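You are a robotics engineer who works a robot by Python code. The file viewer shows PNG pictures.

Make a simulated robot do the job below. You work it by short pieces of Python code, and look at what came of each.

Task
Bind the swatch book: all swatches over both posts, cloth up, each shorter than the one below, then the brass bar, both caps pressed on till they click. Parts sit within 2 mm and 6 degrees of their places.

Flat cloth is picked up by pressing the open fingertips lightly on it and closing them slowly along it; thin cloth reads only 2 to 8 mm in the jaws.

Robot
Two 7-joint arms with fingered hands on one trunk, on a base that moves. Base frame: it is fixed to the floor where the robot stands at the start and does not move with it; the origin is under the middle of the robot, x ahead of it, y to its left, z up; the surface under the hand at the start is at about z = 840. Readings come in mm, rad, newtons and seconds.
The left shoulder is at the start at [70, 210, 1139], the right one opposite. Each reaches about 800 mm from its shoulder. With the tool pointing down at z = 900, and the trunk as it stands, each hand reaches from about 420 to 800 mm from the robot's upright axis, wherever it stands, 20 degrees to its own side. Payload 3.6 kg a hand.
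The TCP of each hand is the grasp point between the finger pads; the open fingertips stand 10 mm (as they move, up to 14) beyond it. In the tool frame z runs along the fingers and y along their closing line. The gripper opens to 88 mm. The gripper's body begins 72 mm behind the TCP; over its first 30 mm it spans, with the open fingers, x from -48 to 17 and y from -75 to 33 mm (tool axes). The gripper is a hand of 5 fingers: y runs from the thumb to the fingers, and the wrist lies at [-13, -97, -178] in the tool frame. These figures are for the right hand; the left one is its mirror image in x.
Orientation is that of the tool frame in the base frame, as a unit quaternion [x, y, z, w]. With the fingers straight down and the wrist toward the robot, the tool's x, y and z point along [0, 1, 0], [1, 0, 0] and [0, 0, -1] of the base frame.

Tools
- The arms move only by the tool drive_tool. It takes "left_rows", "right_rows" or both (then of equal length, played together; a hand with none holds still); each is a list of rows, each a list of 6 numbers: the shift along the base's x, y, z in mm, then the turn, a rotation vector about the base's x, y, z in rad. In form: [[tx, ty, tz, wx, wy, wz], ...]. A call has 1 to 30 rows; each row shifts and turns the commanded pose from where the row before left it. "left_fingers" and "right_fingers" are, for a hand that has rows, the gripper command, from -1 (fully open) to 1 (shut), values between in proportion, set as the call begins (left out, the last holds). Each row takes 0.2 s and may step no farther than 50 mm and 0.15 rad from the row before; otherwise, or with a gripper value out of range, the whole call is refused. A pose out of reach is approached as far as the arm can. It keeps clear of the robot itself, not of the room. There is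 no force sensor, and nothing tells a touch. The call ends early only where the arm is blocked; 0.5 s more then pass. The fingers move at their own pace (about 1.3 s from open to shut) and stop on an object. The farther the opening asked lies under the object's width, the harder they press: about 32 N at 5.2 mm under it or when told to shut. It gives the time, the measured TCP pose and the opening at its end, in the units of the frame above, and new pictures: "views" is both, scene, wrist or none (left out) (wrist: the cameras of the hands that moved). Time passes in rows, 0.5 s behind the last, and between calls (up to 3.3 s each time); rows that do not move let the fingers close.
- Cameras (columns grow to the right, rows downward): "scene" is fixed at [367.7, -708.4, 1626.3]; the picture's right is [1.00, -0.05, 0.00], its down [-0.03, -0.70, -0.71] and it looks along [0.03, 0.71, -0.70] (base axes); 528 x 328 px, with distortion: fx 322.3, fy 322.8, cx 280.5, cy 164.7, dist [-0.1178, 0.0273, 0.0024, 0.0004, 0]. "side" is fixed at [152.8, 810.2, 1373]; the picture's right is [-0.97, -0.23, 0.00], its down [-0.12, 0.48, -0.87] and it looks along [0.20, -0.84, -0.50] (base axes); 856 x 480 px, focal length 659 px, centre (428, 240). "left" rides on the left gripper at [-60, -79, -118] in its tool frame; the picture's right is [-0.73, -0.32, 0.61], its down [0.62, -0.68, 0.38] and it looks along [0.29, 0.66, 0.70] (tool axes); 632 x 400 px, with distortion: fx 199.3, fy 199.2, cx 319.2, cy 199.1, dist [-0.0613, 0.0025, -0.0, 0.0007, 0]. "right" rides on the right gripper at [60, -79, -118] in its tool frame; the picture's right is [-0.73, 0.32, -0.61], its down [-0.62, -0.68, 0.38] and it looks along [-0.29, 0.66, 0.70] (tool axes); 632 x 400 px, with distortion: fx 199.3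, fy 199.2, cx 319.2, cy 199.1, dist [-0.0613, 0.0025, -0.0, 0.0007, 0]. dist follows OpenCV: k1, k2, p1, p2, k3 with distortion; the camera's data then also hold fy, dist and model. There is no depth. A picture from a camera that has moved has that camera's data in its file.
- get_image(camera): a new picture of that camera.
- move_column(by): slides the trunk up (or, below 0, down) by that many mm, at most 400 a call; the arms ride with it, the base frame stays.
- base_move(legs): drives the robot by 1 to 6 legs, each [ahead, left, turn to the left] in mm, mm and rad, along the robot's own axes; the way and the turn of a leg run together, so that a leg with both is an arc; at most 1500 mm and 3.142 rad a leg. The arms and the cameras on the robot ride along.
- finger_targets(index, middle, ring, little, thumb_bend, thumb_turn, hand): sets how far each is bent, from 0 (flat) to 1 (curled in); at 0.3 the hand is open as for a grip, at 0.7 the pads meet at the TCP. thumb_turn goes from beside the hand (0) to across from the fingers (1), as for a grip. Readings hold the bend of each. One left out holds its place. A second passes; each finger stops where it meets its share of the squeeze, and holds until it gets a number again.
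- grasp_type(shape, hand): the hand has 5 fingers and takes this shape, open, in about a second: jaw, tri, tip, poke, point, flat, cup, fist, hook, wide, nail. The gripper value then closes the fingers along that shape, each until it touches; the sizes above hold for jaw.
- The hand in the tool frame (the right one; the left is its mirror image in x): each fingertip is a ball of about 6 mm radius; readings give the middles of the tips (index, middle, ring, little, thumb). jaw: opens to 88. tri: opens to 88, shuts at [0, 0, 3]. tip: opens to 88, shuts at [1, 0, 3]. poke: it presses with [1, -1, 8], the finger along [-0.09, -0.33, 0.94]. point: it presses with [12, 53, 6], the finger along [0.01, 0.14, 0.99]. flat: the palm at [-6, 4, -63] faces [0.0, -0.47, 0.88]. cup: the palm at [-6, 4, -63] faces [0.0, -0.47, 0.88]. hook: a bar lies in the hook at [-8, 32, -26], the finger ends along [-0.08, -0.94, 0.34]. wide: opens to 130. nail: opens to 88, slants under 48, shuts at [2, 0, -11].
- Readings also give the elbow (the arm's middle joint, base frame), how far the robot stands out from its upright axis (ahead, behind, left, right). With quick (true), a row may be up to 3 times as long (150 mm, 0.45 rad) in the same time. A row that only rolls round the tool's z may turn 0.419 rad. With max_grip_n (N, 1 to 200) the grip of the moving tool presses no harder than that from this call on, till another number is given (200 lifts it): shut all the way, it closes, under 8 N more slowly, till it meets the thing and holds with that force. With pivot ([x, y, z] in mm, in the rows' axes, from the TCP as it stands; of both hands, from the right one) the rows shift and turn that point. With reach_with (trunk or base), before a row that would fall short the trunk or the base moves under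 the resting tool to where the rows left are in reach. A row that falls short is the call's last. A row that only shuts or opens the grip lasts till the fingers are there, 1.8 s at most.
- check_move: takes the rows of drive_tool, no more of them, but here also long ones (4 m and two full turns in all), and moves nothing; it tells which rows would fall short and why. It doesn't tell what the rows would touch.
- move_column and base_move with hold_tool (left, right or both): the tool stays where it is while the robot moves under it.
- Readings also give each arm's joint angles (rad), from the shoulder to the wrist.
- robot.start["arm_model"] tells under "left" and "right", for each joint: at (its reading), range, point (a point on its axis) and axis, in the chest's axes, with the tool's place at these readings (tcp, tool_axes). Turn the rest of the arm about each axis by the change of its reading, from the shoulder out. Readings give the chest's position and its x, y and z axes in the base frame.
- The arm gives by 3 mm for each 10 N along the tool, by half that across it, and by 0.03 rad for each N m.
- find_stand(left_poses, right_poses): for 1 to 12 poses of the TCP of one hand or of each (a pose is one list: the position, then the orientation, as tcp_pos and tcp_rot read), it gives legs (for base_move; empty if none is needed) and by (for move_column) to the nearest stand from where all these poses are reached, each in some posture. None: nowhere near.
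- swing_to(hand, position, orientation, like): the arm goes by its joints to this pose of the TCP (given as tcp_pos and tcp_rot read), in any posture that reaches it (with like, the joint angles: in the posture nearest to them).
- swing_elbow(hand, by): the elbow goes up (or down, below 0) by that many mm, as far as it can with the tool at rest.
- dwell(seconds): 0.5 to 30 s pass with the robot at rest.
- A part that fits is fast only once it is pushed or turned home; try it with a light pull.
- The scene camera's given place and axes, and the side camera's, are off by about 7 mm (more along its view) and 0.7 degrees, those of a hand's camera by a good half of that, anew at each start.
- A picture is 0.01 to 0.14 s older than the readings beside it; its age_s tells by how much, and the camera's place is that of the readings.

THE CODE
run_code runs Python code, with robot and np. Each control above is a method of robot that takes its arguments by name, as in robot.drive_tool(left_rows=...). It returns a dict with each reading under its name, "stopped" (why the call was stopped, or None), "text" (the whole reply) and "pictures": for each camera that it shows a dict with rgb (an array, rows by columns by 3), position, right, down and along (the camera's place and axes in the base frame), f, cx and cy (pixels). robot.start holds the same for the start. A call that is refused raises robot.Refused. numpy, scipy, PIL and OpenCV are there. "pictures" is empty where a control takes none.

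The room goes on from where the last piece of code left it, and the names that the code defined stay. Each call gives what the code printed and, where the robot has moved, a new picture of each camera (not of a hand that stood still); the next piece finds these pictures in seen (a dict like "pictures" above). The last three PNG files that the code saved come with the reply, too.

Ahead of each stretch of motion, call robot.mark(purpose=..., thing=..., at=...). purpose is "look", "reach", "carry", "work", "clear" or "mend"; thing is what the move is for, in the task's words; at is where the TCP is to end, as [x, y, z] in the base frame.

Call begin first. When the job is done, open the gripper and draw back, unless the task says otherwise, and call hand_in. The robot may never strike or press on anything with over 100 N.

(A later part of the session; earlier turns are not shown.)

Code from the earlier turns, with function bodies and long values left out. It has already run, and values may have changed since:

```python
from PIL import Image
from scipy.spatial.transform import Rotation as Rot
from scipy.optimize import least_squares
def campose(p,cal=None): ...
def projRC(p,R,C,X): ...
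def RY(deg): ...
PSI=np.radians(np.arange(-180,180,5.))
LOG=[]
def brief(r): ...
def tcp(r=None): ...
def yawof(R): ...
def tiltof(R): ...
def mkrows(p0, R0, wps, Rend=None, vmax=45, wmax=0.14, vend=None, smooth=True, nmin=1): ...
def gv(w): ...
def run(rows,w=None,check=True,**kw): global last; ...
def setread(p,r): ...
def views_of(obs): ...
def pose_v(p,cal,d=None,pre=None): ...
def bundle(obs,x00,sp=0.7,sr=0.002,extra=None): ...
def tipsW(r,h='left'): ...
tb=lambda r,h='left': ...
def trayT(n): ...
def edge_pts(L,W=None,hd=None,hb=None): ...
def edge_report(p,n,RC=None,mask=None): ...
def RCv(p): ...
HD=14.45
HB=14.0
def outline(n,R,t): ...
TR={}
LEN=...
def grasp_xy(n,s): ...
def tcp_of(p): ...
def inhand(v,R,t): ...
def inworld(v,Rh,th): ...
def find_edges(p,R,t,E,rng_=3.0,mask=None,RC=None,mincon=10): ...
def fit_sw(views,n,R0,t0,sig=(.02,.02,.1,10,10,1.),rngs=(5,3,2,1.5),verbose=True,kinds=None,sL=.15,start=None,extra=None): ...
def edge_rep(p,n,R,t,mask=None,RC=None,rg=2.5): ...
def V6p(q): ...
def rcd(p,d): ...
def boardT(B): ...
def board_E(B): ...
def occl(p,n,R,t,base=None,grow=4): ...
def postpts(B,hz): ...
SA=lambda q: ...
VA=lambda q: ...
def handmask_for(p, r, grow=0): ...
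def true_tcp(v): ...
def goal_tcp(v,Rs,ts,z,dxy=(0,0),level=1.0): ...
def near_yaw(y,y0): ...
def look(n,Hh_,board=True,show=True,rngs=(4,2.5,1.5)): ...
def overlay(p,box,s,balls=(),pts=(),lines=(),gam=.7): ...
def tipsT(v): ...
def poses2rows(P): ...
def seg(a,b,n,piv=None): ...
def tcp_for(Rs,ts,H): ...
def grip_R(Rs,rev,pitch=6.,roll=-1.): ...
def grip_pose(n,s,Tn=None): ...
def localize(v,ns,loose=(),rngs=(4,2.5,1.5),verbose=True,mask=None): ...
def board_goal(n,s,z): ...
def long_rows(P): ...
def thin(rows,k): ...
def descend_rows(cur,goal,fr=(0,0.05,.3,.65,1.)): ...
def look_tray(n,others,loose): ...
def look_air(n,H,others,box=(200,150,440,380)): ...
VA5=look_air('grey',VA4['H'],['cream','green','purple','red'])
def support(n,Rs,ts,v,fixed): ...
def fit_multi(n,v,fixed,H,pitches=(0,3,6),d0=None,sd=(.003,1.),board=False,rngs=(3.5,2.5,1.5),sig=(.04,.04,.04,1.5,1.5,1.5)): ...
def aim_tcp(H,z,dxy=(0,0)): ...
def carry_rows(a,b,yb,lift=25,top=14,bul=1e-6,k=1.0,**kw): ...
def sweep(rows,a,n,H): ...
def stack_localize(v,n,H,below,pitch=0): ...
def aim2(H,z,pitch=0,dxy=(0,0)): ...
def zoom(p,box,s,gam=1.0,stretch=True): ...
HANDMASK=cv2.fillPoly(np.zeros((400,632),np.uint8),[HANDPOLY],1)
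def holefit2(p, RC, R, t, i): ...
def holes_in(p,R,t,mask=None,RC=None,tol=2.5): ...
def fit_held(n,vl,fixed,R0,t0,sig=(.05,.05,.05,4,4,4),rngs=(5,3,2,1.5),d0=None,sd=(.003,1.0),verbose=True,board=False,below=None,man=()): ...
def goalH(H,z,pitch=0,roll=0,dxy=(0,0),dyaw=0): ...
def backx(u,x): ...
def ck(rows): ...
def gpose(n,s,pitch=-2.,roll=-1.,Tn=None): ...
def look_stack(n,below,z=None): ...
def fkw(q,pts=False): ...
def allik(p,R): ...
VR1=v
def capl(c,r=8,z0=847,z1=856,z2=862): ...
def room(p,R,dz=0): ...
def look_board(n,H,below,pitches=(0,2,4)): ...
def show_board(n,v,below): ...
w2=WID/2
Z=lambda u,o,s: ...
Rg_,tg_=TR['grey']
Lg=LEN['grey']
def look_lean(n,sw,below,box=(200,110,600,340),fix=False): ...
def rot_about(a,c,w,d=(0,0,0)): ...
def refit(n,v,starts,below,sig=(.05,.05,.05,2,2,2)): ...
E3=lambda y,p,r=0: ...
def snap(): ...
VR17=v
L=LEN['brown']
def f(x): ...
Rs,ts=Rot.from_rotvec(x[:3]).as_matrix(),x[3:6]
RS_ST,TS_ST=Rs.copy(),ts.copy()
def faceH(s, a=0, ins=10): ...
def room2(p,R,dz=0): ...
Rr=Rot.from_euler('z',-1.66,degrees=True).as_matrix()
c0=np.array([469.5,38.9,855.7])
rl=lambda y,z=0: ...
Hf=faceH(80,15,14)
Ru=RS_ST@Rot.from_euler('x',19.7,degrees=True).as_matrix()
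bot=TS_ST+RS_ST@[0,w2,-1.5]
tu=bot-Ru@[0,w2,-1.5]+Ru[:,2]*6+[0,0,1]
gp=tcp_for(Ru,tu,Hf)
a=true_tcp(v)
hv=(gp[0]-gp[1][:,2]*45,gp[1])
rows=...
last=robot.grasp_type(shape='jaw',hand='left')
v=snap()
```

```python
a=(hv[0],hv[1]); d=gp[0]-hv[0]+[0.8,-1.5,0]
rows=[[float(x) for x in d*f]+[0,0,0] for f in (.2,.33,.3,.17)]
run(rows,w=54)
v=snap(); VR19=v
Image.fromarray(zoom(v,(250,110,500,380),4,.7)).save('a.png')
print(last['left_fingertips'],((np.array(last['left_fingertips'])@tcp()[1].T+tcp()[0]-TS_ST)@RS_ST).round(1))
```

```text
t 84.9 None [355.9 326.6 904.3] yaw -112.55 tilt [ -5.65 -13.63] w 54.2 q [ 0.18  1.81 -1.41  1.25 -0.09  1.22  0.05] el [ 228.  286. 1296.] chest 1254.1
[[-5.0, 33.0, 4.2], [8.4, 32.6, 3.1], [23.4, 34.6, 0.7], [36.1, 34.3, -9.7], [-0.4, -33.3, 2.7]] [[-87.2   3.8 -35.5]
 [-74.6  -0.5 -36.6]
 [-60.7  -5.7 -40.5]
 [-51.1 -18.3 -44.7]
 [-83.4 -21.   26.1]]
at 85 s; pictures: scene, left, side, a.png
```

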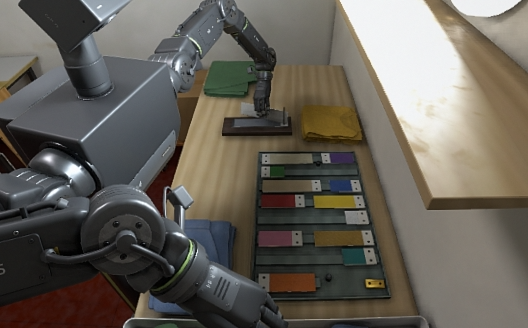

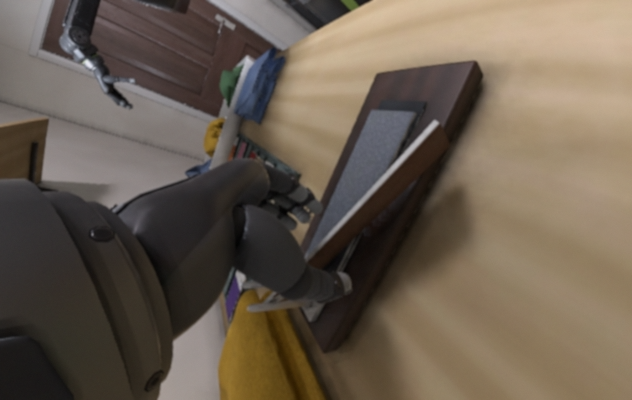

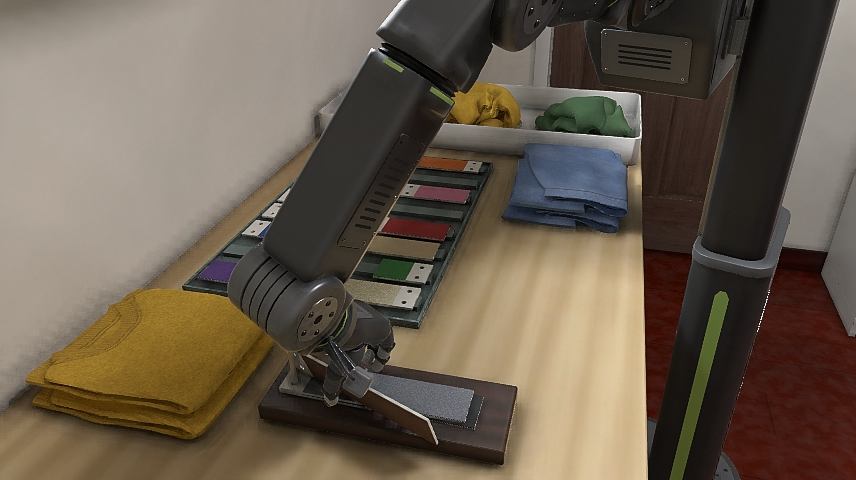

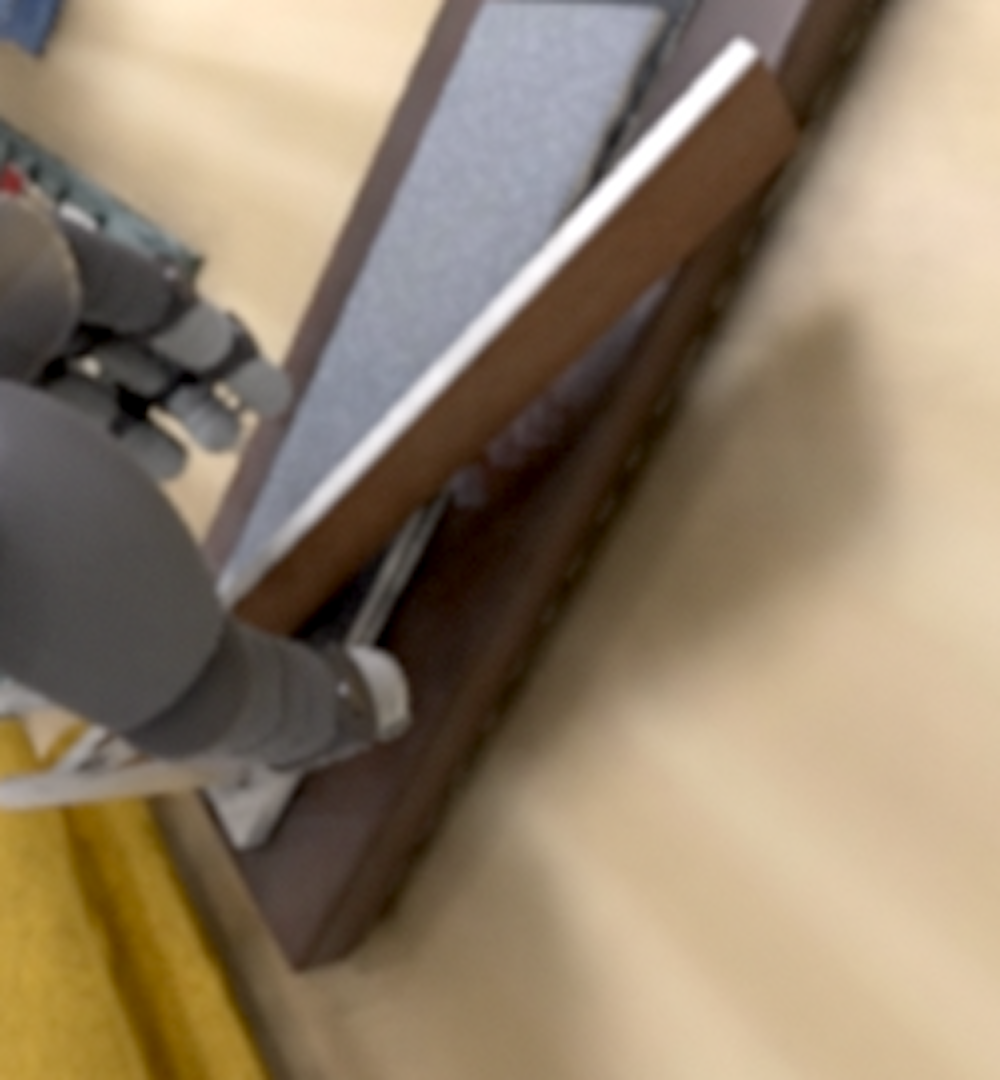

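```python
run([[0,0,0,0,0,0]],w=0,max_grip_n=22,check=False)
v=snap(); VR20=v; print(last['left_fingertips'])
Image.fromarray(zoom(v,(250,90,500,380),4,.7)).save('a.png')
Image.fromarray(zoom(v['vs'],(250,290,530,475),5,.8)).save('b.png')
```

```text
t 87.7 None [355.9 326.2 904.5] yaw -112.69 tilt [ -5.69 -13.75] w 0.1 q [ 0.18  1.81 -1.41  1.26 -0.09  1.22  0.05] el [ 228.  286. 1296.] chest 1254.1
[[-5.0, 4.0, 3.5], [8.6, 2.4, 1.2], [22.8, 1.5, 1.0], [35.2, 0.4, -11.8], [-1.3, -6.5, 1.9]]
at 88 s; pictures: scene, left, side, a.png, b.png
```

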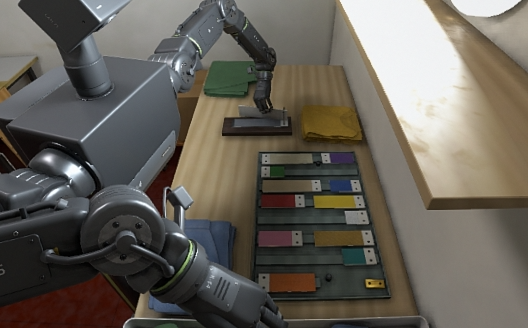

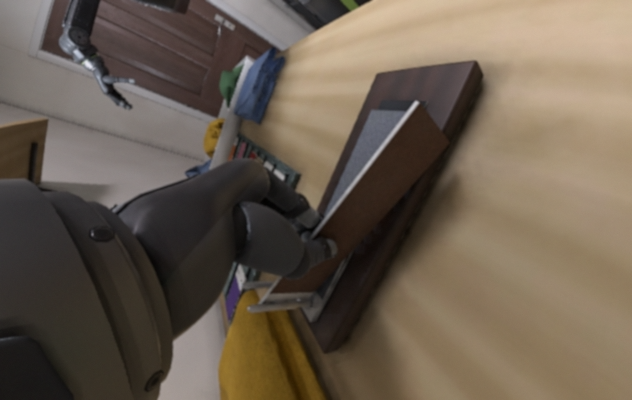

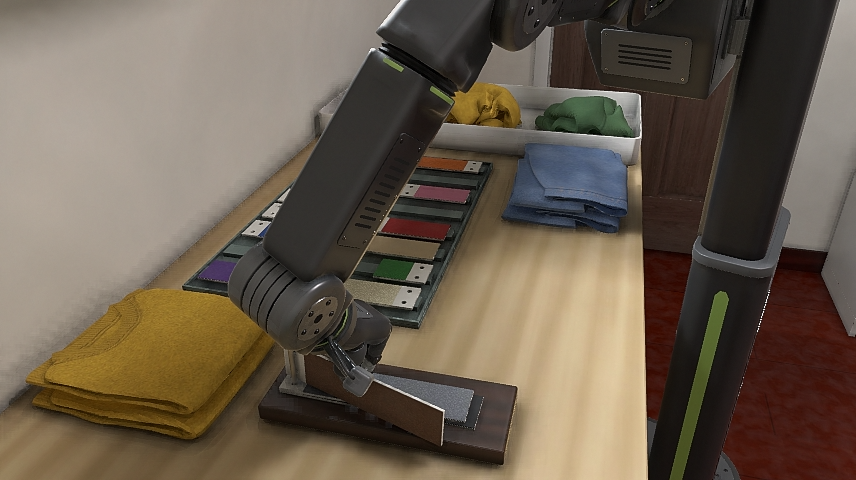

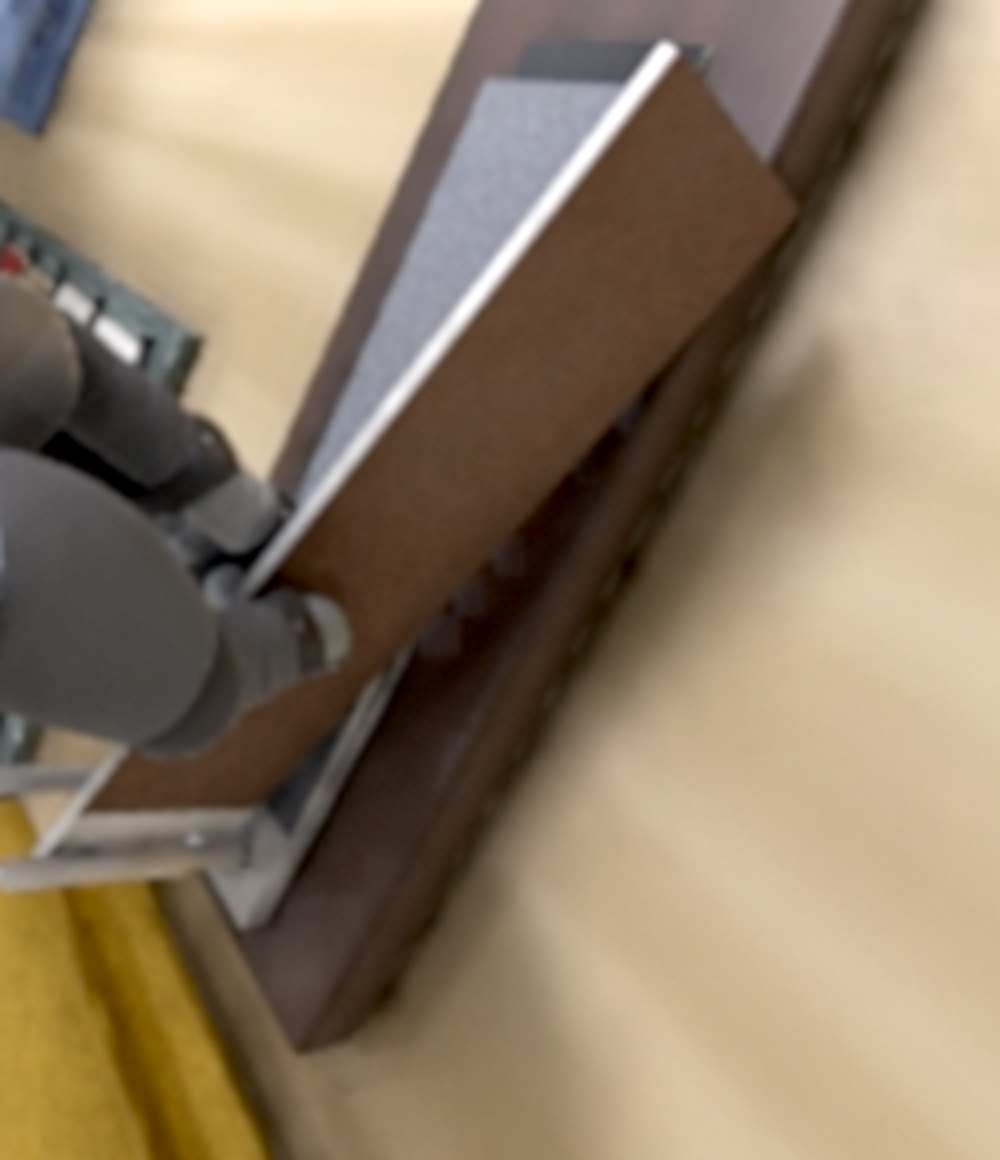

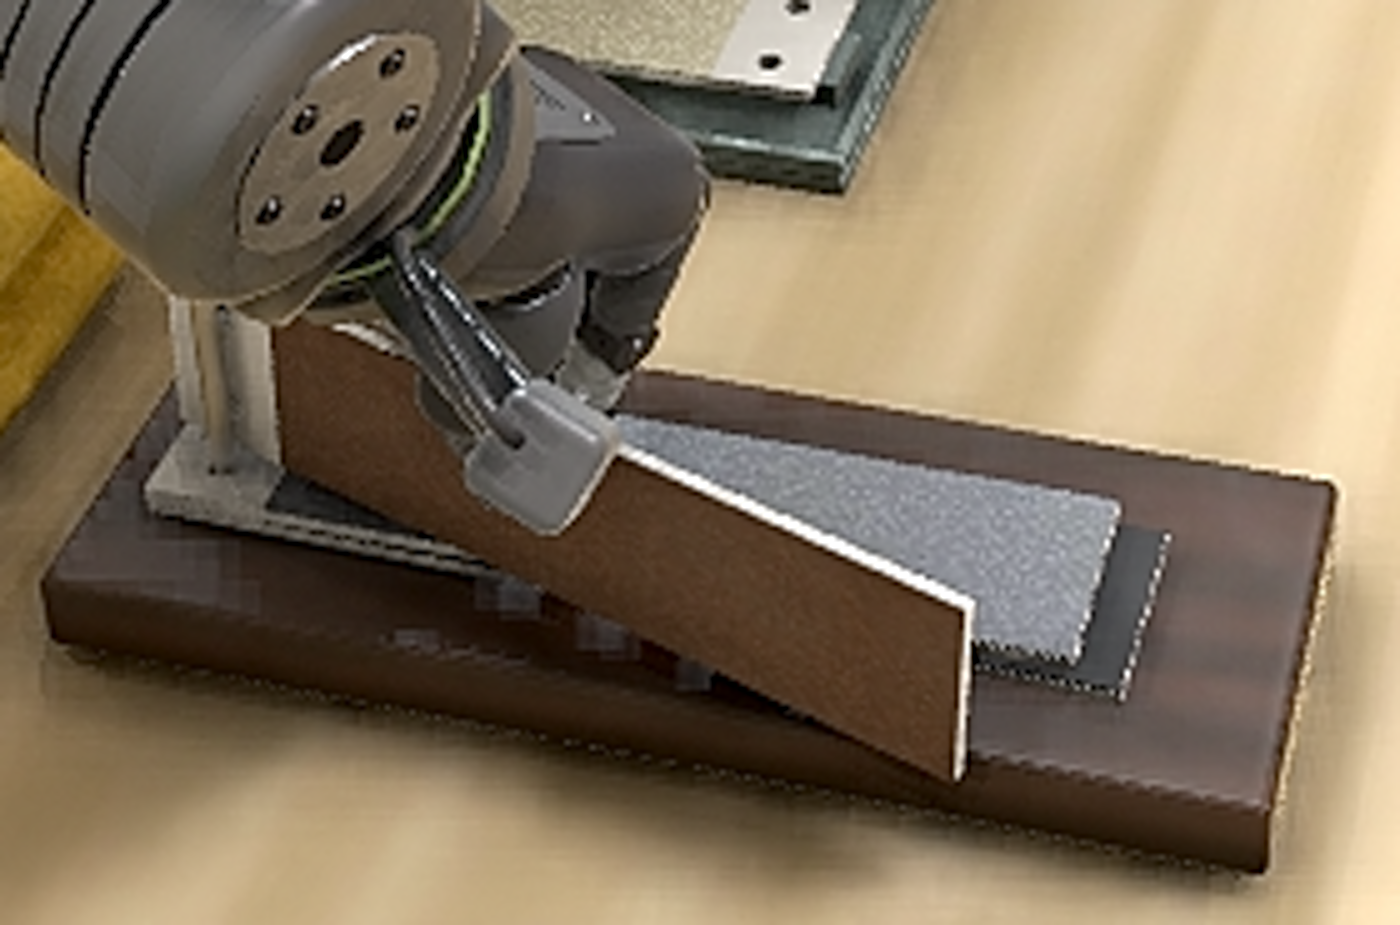

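```python
vs=v['vs']; vc=v['vc']; zh=lambda u:Z(u,(250,90),4); zs=lambda u:Z(u,(250,290),5)
man=[(vs,(HD-L,-w2,0),zs((965,608))),(vs,(HD-L,w2,0),zs((955,780))),(vs,(-HB,w2,0),zs((283,468))),
 (v,(HD-L,-w2,0),zh((680,52))),(v,(HD-L,w2,0),zh((797,208))),(v,(-HB,-w2,0),zh((85,810))),(v,(-HB,w2,0),zh((250,805))),(v,(HD-L,-w2,-3),zh((662,38)))]
stat=[(v,Rg_@[HD,w2,0]+tg_,zh((240,922))),(v,Rg_@[HD-Lg,-w2,0]+tg_,zh((487,80)))]
def f(x):
    R=Rot.from_rotvec(x[:3]).as_matrix(); t=x[3:6]; RC=rcd(v,x[6:12]); r=[x[6:9]/.003,x[9:12]/2]
    for p,X,u in man: r.append(projRC(p,*(RC if p is v else campose(p)),R@np.array(X)+t)-u)
    for p,X,u in stat: r.append(projRC(p,*RC,X)-u)
    return np.concatenate(r)
so=least_squares(f,np.r_[Rot.from_matrix(Ru).as_rotvec(),tu,np.zeros(6)],x_scale=[.01]*3+[1]*3+[.01]*3+[1]*3); x=so.x
print(x[6:].round(3),f(x)[6:].round(1))
Rs,ts=Rot.from_rotvec(x[:3]).as_matrix(),x[3:6]; v['d']=x[6:].copy(); v['sw']=(Rs,ts); a=true_tcp(v); H=(a[1].T@Rs,a[1].T@(ts-a[0])); v['H']=H
print(Rot.from_matrix(Rs).as_euler('ZYX',degrees=True),ts,'tips in card',((tipsT(v)-ts)@Rs).round(1).tolist(),'tool axes in card',H[0].round(2))
def laypose(H,roll=47,ov=7.5,xh=640,gap=1.5):
    Rl=Rr@Rot.from_euler('x',-roll,degrees=True).as_matrix(); corner=c0+Rr@[xh-c0[0],14,0]
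    return tcp_for(Rl,corner+Rl[:,2]*gap-Rl@[0,w2-ov,-3],H)
b=laypose(H); print(b[0],yawof(b[1]),np.degrees(tiltof(b[1]))); [print(o) for o in room2(*b)]
hb=(b[0]+[0,0,22],b[1])
rows=mkrows(a[0],a[1],[(a[0][0]-2,a[0][1]+1,a[0][2]+76,yawof(a[1])),(430,220,985,-104),(520,90,945,-97),(*hb[0],yawof(hb[1]))],Rend=hb[1],vmax=40)
def sweep2(rows,a,n,H):
    p,R=a; out=[]
    for r in rows:
        p=p+r[:3]; R=Rot.from_rotvec(r[3:]).as_matrix()@R; Rs=R@H[0]; ts=R@H[1]+p
        c=np.array([[HD,24,-3],[HD,-24,-3],[HD-LEN[n],24,-3],[HD-LEN[n],-24,-3]])@Rs.T+ts
        out.append(np.r_[p,c[0],c[2]])
    return np.array(out).round()
print(len(rows)); print(sweep2(rows,a,'brown',H)); print(ck(rows+[[0,0,-22,0,0,0]]))
```

```text
[ 0.    0.    0.    0.59 -0.28  2.84] [-0.2  0.5  0.   0.5  0.1 -0.3 -0.3 -1.  -0.3 -0.1 -1.4  0.3  1.7 -0.5  0.1  1.   0.5  0.7 -0.4 -0.4]
[-16.45  -2.8  -90.6 ] [432.04 305.98 897.56] tips in card [[-82.4, -7.2, -6.5], [-69.5, -12.3, -6.3], [-55.6, -15.4, -7.0], [-46.1, -30.5, -7.0], [-78.0, -9.7, 3.6]] tool axes in card [[ 0.97 -0.21 -0.11]
 [-0.11  0.01 -0.99]
 [ 0.21  0.98 -0.01]]
[561.99  31.91 877.5 ] -102.55972788649903 [ 41.11 -14.2   -0.  ]
k2 psi -1.66..1.05 best 0.41 q [ 1.6  1.  -2.2  1.6 -1.8  1.   2.4] el [ 390.  168. 1237.]
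k3 psi -1.66..1.05 best 0.41 q [ 1.6  1.  -2.2  1.6  1.4 -1.  -0.7] el [ 390.  168. 1237.]
14
[[355. 326. 920. 445. 300. 889. 255. 356. 880.]
 [354. 326. 950. 445. 303. 917. 254. 358. 912.]
 [358. 321. 983. 448. 301. 948. 257. 354. 946.]
 [379. 291. 984. 471. 278. 949. 277. 320. 949.]
 [401. 261. 985. 494. 254. 950. 298. 286. 950.]
 [423. 230. 985. 516. 230. 951. 319. 253. 951.]
 [444. 200. 984. 537. 205. 951. 340. 220. 949.]
 [465. 169. 977. 558. 180. 946. 360. 187. 942.]
 [485. 140. 967. 579. 156. 938. 380. 156. 932.]
 [506. 111. 955. 599. 131. 928. 400. 126. 919.]
 [526.  82. 941. 619. 105. 916. 420.  99. 906.]
 [544.  56. 922. 637.  79. 897. 439.  77. 890.]
 [556.  40. 907. 649.  62. 882. 451.  65. 879.]
 [562.  32. 899. 655.  54. 873. 457.  59. 873.]]
OK
at 88 s; pictures: scene, side
```

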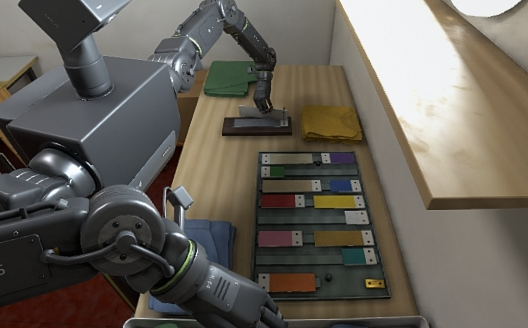

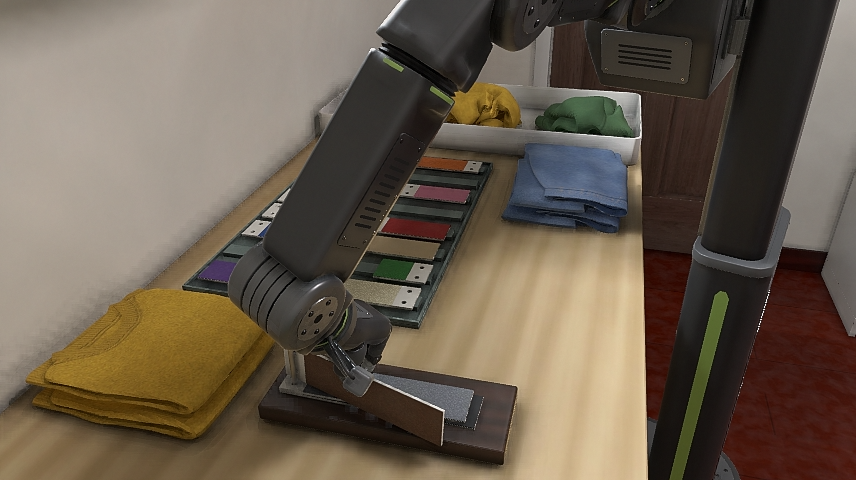

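```python
robot.mark(purpose='mend',thing='brown swatch',at=[float(x) for x in b[0]])
run(rows)
v=snap(); VR21=v
Rs,ts=inworld(v,*H); localize(v,['purple','cream','green','blue','tan'],loose=(),mask=occl(v,'brown',Rs,ts,HANDMASK,35))
best=None; d0=v['d'].copy(); p,R=true_tcp(v)
for ry in (-3,0,3,6):
    R1=R@H[0]; t1=R@H[1]+p; dR=Rot.from_rotvec(R1[:,1]*np.radians(ry)).as_matrix()
    a_=fit_held('brown',v,[v['vs'],v['vc']],dR@R1,dR@(t1-p)+p,sig=(.06,.06,.06,3,3,3),rngs=(6,4,3,2,1.5),d0=d0.copy(),sd=(.001,.3),verbose=False); s_=support('brown',*a_,v,[v['vs'],v['vc']]); print(ry,s_)
    if best is None or s_>best[0]: best=(s_,a_,v['d'].copy())
Rs,ts=best[1]; v['d']=best[2]; v['sw']=(Rs,ts); p,R=true_tcp(v); v['H']=(R.T@Rs,R.T@(ts-p))
print(Rot.from_matrix(Rs).as_euler('ZYX',degrees=True),ts,'tips in card',((tipsT(v)-ts)@Rs).round(1).tolist(),v['H'][0].round(2))
Image.fromarray(overlay(v,(130,0,632,400),3,lines=outline('brown',Rs,ts)+outline('purple',*TR['purple'])+outline('green',*TR['green'])+outline('cream',*TR['cream'])+[rl(14),rl(-14)])).save('a.png')
Image.fromarray(overlay(v['vs'],(170,170,480,340),5,lines=outline('brown',Rs,ts)+[rl(14)])).save('b.png')
```

```text
t 91.9 None [561.2  30.  896. ] yaw -102.35 tilt [ 40.85 -14.22] w 0.1 q [-1.11  2.56  0.18  1.7  -1.28  0.5   2.37] el [ 420.   76. 1344.] chest 1255.2
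d [-0.02  0.06  0.05] [-1.13 -1.58  0.3 ] sd [0.14 0.18 0.19] true tcp [560.4   30.36 895.89] {'purple': (69, 2, [-0.1, -0.1, 0.0]), 'cream': (129, 2, [-0.1, 0.4, 0.3]), 'green': (59, 0, [0.1, -0.0, 0.0]), 'blue': (0, 0, [-0.0, -0.0, 0.0]), 'tan': (67, 0, [0.1, -0.2, 0.0])}
-3 287.8415307271838
0 286.596095021121
3 286.5645962615198
6 176.09143172279988
[ -1.6   -5.15 -44.43] [638.71  38.98 898.21] tips in card [[-83.8, -6.7, -6.8], [-69.5, -10.6, -7.6], [-54.9, -15.7, -8.0], [-45.1, -28.4, -9.4], [-77.6, -9.1, 2.2]] [[ 0.98 -0.15 -0.16]
 [-0.17 -0.05 -0.98]
 [ 0.14  0.99 -0.07]]
at 92 s; pictures: scene, left, side, a.png, b.png
```

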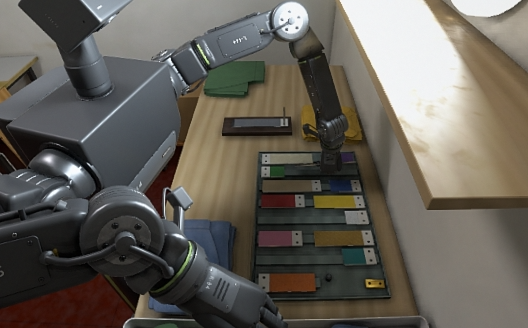

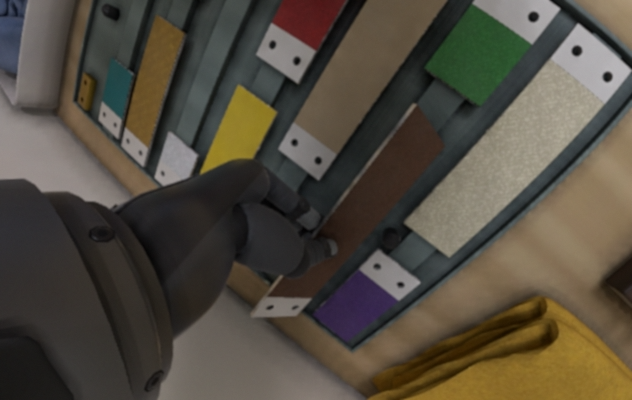

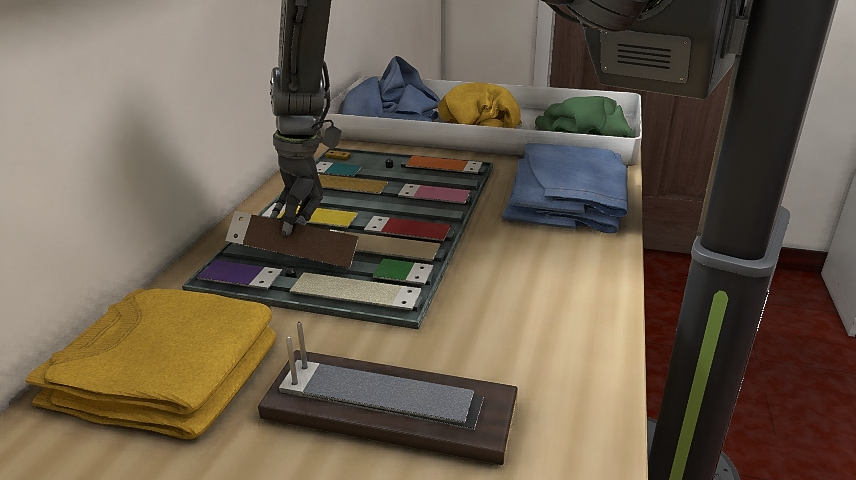

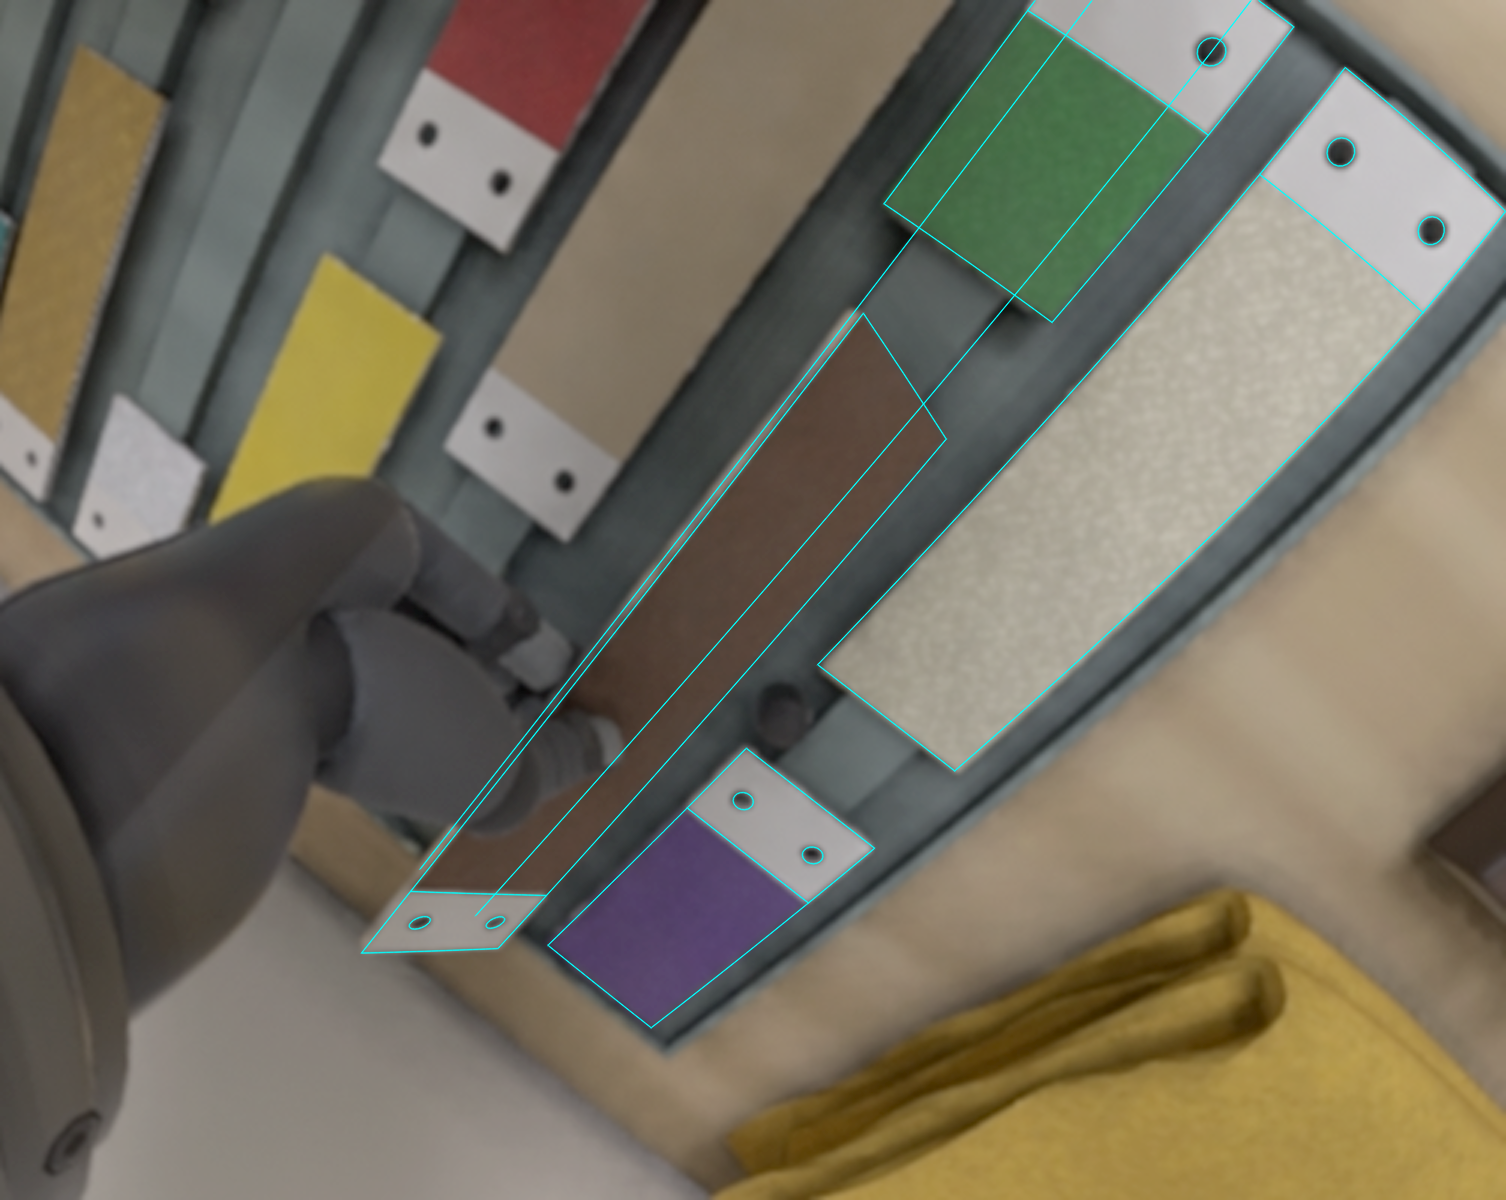

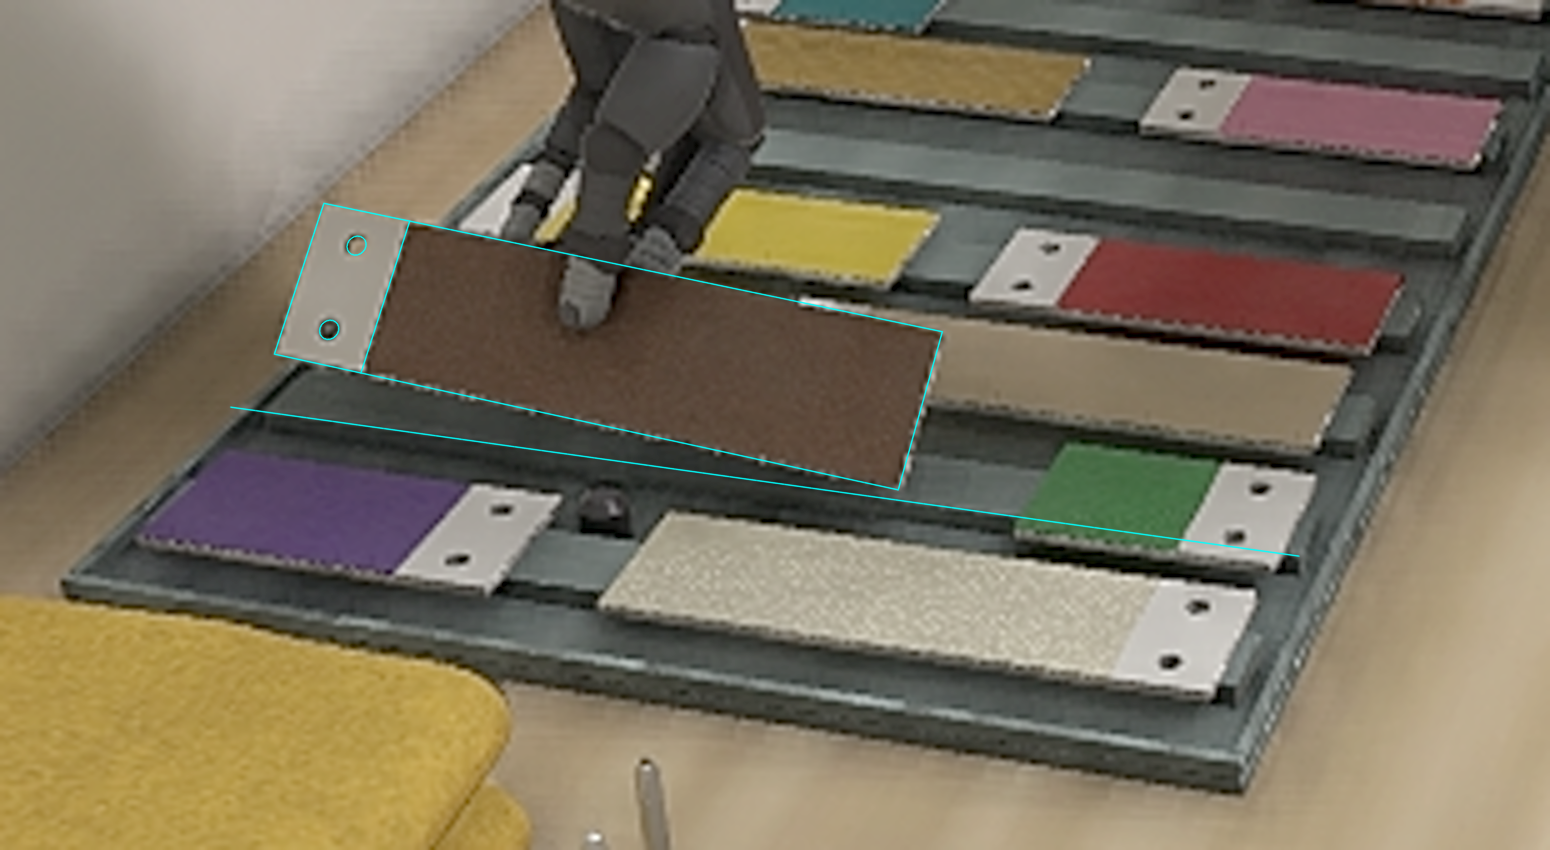

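```python
H=v['H']; a=true_tcp(v); b=laypose(H,roll=46,xh=634,gap=1.0); print(b[0],np.degrees(tiltof(b[1])))
rows=descend_rows(a,b); print(np.round(rows,3)); 
Rl=b[1]@H[0]; wd=-Rl[:,1]
out=[[0,0,0,0,0,0]]+[[float(x) for x in wd*d]+[0,0,0] for d in (5,9,12)]+[[0,-3,15,0,0,0]]
print(ck(rows+out))
for nm,X in dict(knuck_i=(-5,48,-50),knuck_l=(38,46,-58),pip=(-5,34,-20),back=(-10,35,-75)).items(): print(nm,(b[1]@X+b[0]).round())
print((np.array(last['left_fingertips'])@b[1].T+b[0]).round(1))
```

```text
[556.12  30.65 875.82] [39.29 -9.85  0.  ]
[[-2.25  0.32  0.   -0.01  0.04 -0.  ]
 [-2.25  0.32 -1.02 -0.01  0.04 -0.  ]
 [ 0.    0.   -5.11  0.    0.    0.  ]
 [ 0.    0.   -7.15  0.    0.    0.  ]
 [ 0.    0.   -7.15  0.    0.    0.  ]]
left hand would fall short: row 5 (row 5: joint 1, 2 at its end (1 is at the shoulder); short by 9.0 mm and 0.0 rad; another posture of the arm reaches the last pose; with reach_with the robot looks for a place from which the rows are in reach)
knuck_i [534. -35. 883.]
knuck_l [575. -49. 890.]
pip [542.  -6. 869.]
back [528. -40. 910.]
[[550.   32.3 870.7]
 [564.3  28.6 872.8]
 [578.8  24.3 876.2]
 [588.3  14.2 884.4]
 [556.4  37.  878.6]]
at 92 s; pictures: scene, side
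```

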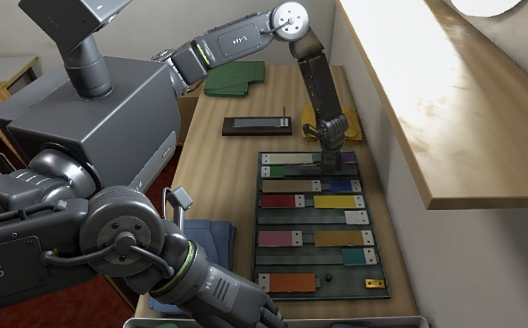

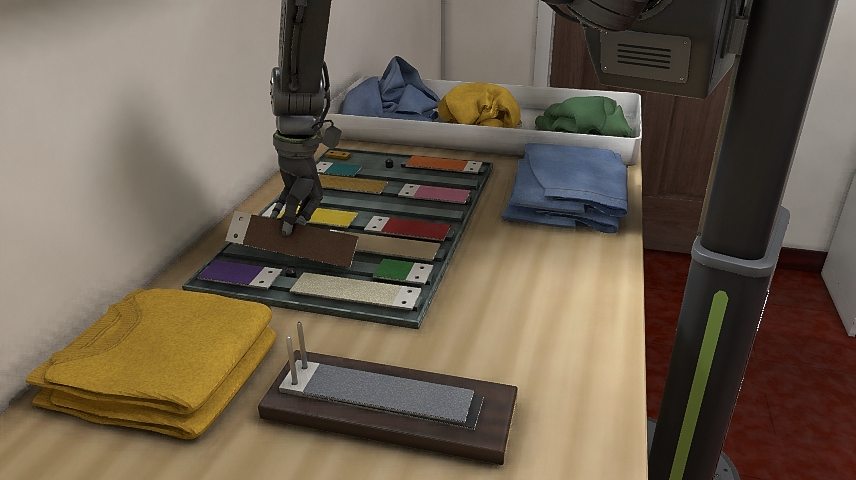

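```python
def marg(p,R,dz,k):
    q,mg,el=allik(p-[0,0,dz],R); j=np.argmax(mg[k]); return round(float(mg[k,j]),2),(el[j]+[0,0,dz]).round().tolist()
for dz in (0,-20,-40,-60,-80,-110):
    print(dz,'lay',marg(*b,dz,0),[ (ty,marg(np.array([560,36,860.]),Rot.from_euler('y',ty,degrees=True).as_matrix()@RY(-91.7),dz,0)) for ty in (0,-10)])
```

```text
0 lay (-0.05, [426.0, 71.0, 1321.0]) [(0, (-0.17, [419.0, 113.0, 1284.0])), (-10, (-0.09, [407.0, 135.0, 1296.0]))]
-20 lay (-0.0, [422.0, 73.0, 1317.0]) [(0, (-0.09, [411.0, 126.0, 1280.0])), (-10, (-0.01, [396.0, 150.0, 1290.0]))]
-40 lay (0.06, [414.0, 91.0, 1306.0]) [(0, (-0.01, [407.0, 127.0, 1277.0])), (-10, (0.08, [385.0, 164.0, 1281.0]))]
-60 lay (0.11, [405.0, 107.0, 1292.0]) [(0, (0.07, [397.0, 140.0, 1269.0])), (-10, (0.16, [380.0, 164.0, 1278.0]))]
-80 lay (0.15, [397.0, 123.0, 1276.0]) [(0, (0.15, [386.0, 153.0, 1260.0])), (-10, (0.25, [367.0, 177.0, 1266.0]))]
-110 lay (0.22, [385.0, 139.0, 1254.0]) [(0, (0.26, [372.0, 166.0, 1245.0])), (-10, (0.37, [344.0, 202.0, 1239.0]))]
at 92 s; pictures: none, as the robot has not moved
```

```python
last=robot.move_column(by=-60,hold_tool='left'); LOG.append(last); print(last['t'],last['stopped'],last['left_tcp_pos'],last['left_joint angles'],last['left_elbow'],last['chest position'],last['right_tcp_pos'])
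Cp=np.array(last['chest position']); Ca=np.array(last['chest axes']).T
def look_held(n,H,others,pert=((0,0),),box=(130,0,632,400)):
    v=snap(); Rs,ts=inworld(v,*H); localize(v,others,loose=(),mask=occl(v,n,Rs,ts,HANDMASK,25))
    p,R=true_tcp(v); Rs,ts=fit_held(n,v,[v['vs'],v['vc']],R@H[0],R@H[1]+p,sig=(.04,.04,.04,2,2,2),rngs=(5,3,2,1.5),d0=v['d'].copy(),sd=(.001,.3),verbose=False)
    v['sw']=(Rs,ts); p,R=true_tcp(v); v['H']=(R.T@Rs,R.T@(ts-p)); print(Rot.from_matrix(Rs).as_euler('ZYX',degrees=True),ts,'support',round(support(n,Rs,ts,v,[v['vs']])))
    return v
v=look_held('brown',H,['purple','cream','green','tan']); VR22=v
H=v['H']; a=true_tcp(v); b=laypose(H,roll=46,xh=634,gap=1.0); rows=descend_rows(a,b); print(np.round(rows,3)); print(ck(rows+out))
```

```text
93.4 None [560.5, 31.4, 896.6] [-0.927, 2.51, 0.173, 1.789, -1.227, 0.616, 2.304] [396.7, 95.6, 1324.0] [6.4, -184.6, 1195.0] [334.2, -565.0, 1153.0]
d [-0.05  0.11  0.03] [-1.09  0.06  0.84] sd [0.13 0.17 0.18] true tcp [560.4   30.73 896.46] {'purple': (75, 2, [-0.2, -0.0, -0.0]), 'cream': (131, 2, [-0.1, 0.3, 0.3]), 'green': (59, 0, [0.1, -0.0, 0.0]), 'tan': (73, 2, [0.1, -0.3, -0.0])}
[ -1.98  -4.75 -43.66] [639.04  38.76 898.79] support 290
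[[-2.4   0.2   0.   -0.02  0.04  0.  ]
 [-2.4   0.2  -1.07 -0.02  0.04  0.  ]
 [ 0.    0.   -5.34  0.    0.    0.  ]
 [ 0.    0.   -7.48  0.    0.    0.  ]
 [ 0.    0.   -7.48  0.    0.    0.  ]]
OK
at 93 s; pictures: scene, right, side
```

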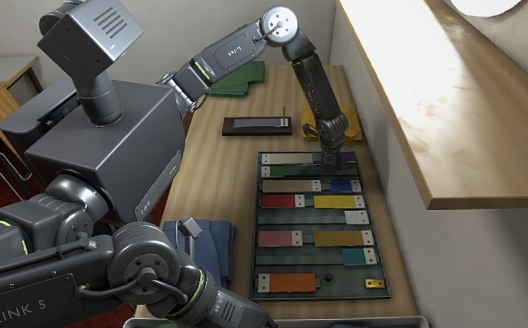

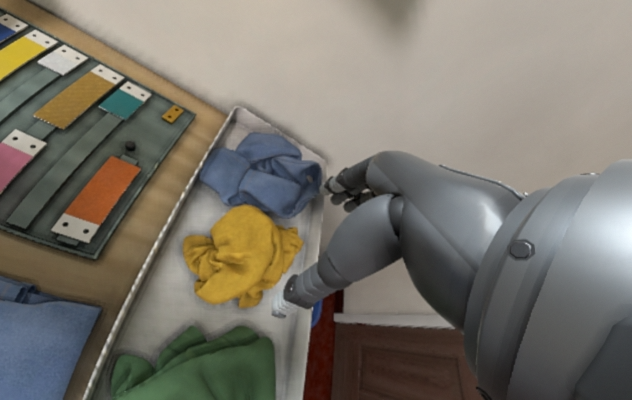

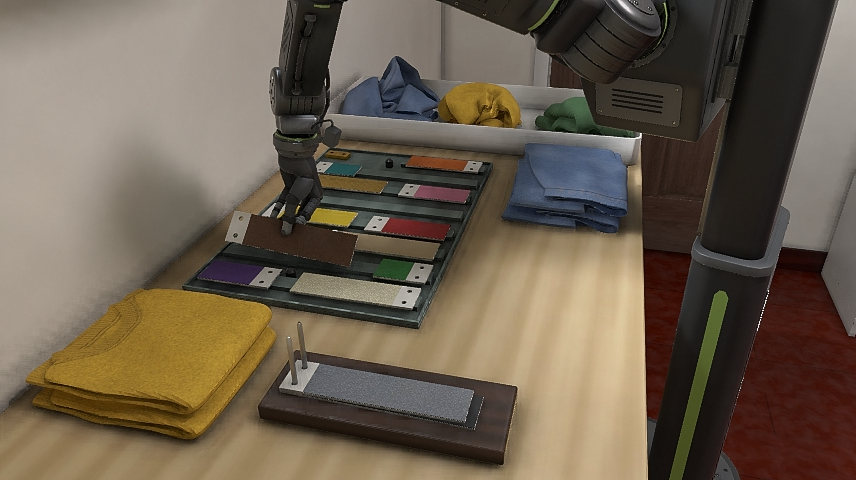

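```python
run(rows)
v=look_held('brown',H,['purple','cream','green','tan']); VR23=v; Rs,ts=v['sw']
print('rail corner in card',((np.array([c0+Rr@[x_-c0[0],14,0] for x_ in (460,560,645)])-ts)@Rs).round(1).tolist())
print('lower edge',(np.array([[HD,w2,-3],[HD-L,w2,-3]])@Rs.T+ts).round(1).tolist())
Image.fromarray(overlay(v['vs'],(170,170,480,340),5,lines=outline('brown',Rs,ts)+[rl(14)])).save('a.png')
```

```text
t 94.9 None [558.   32.3 875.6] yaw -103.93 tilt [ 38.6  -10.02] w 0.1 q [-1.04  2.42  0.29  1.7  -1.19  0.71  2.19] el [ 404.  116. 1289.] chest 1195.4
d [-0.02 -0.03  0.01] [0.16 0.09 1.29] sd [0.11 0.14 0.16] true tcp [555.9   31.59 874.33] {'purple': (92, 2, [-0.1, -0.1, -0.1]), 'cream': (126, 2, [-0.1, 0.3, 0.3]), 'green': (58, 1, [0.1, -0.0, 0.0]), 'tan': (63, 0, [0.1, -0.2, 0.0])}
[ -2.01   0.24 -45.65] [634.28  40.23 869.52] support 279
rail corner in card [[-174.2, 15.2, -5.3], [-74.2, 15.3, -4.6], [10.8, 15.4, -3.9]]
lower edge [[649.2, 54.5, 850.1], [450.8, 61.4, 850.9]]
at 95 s; pictures: scene, left, side, a.png
```

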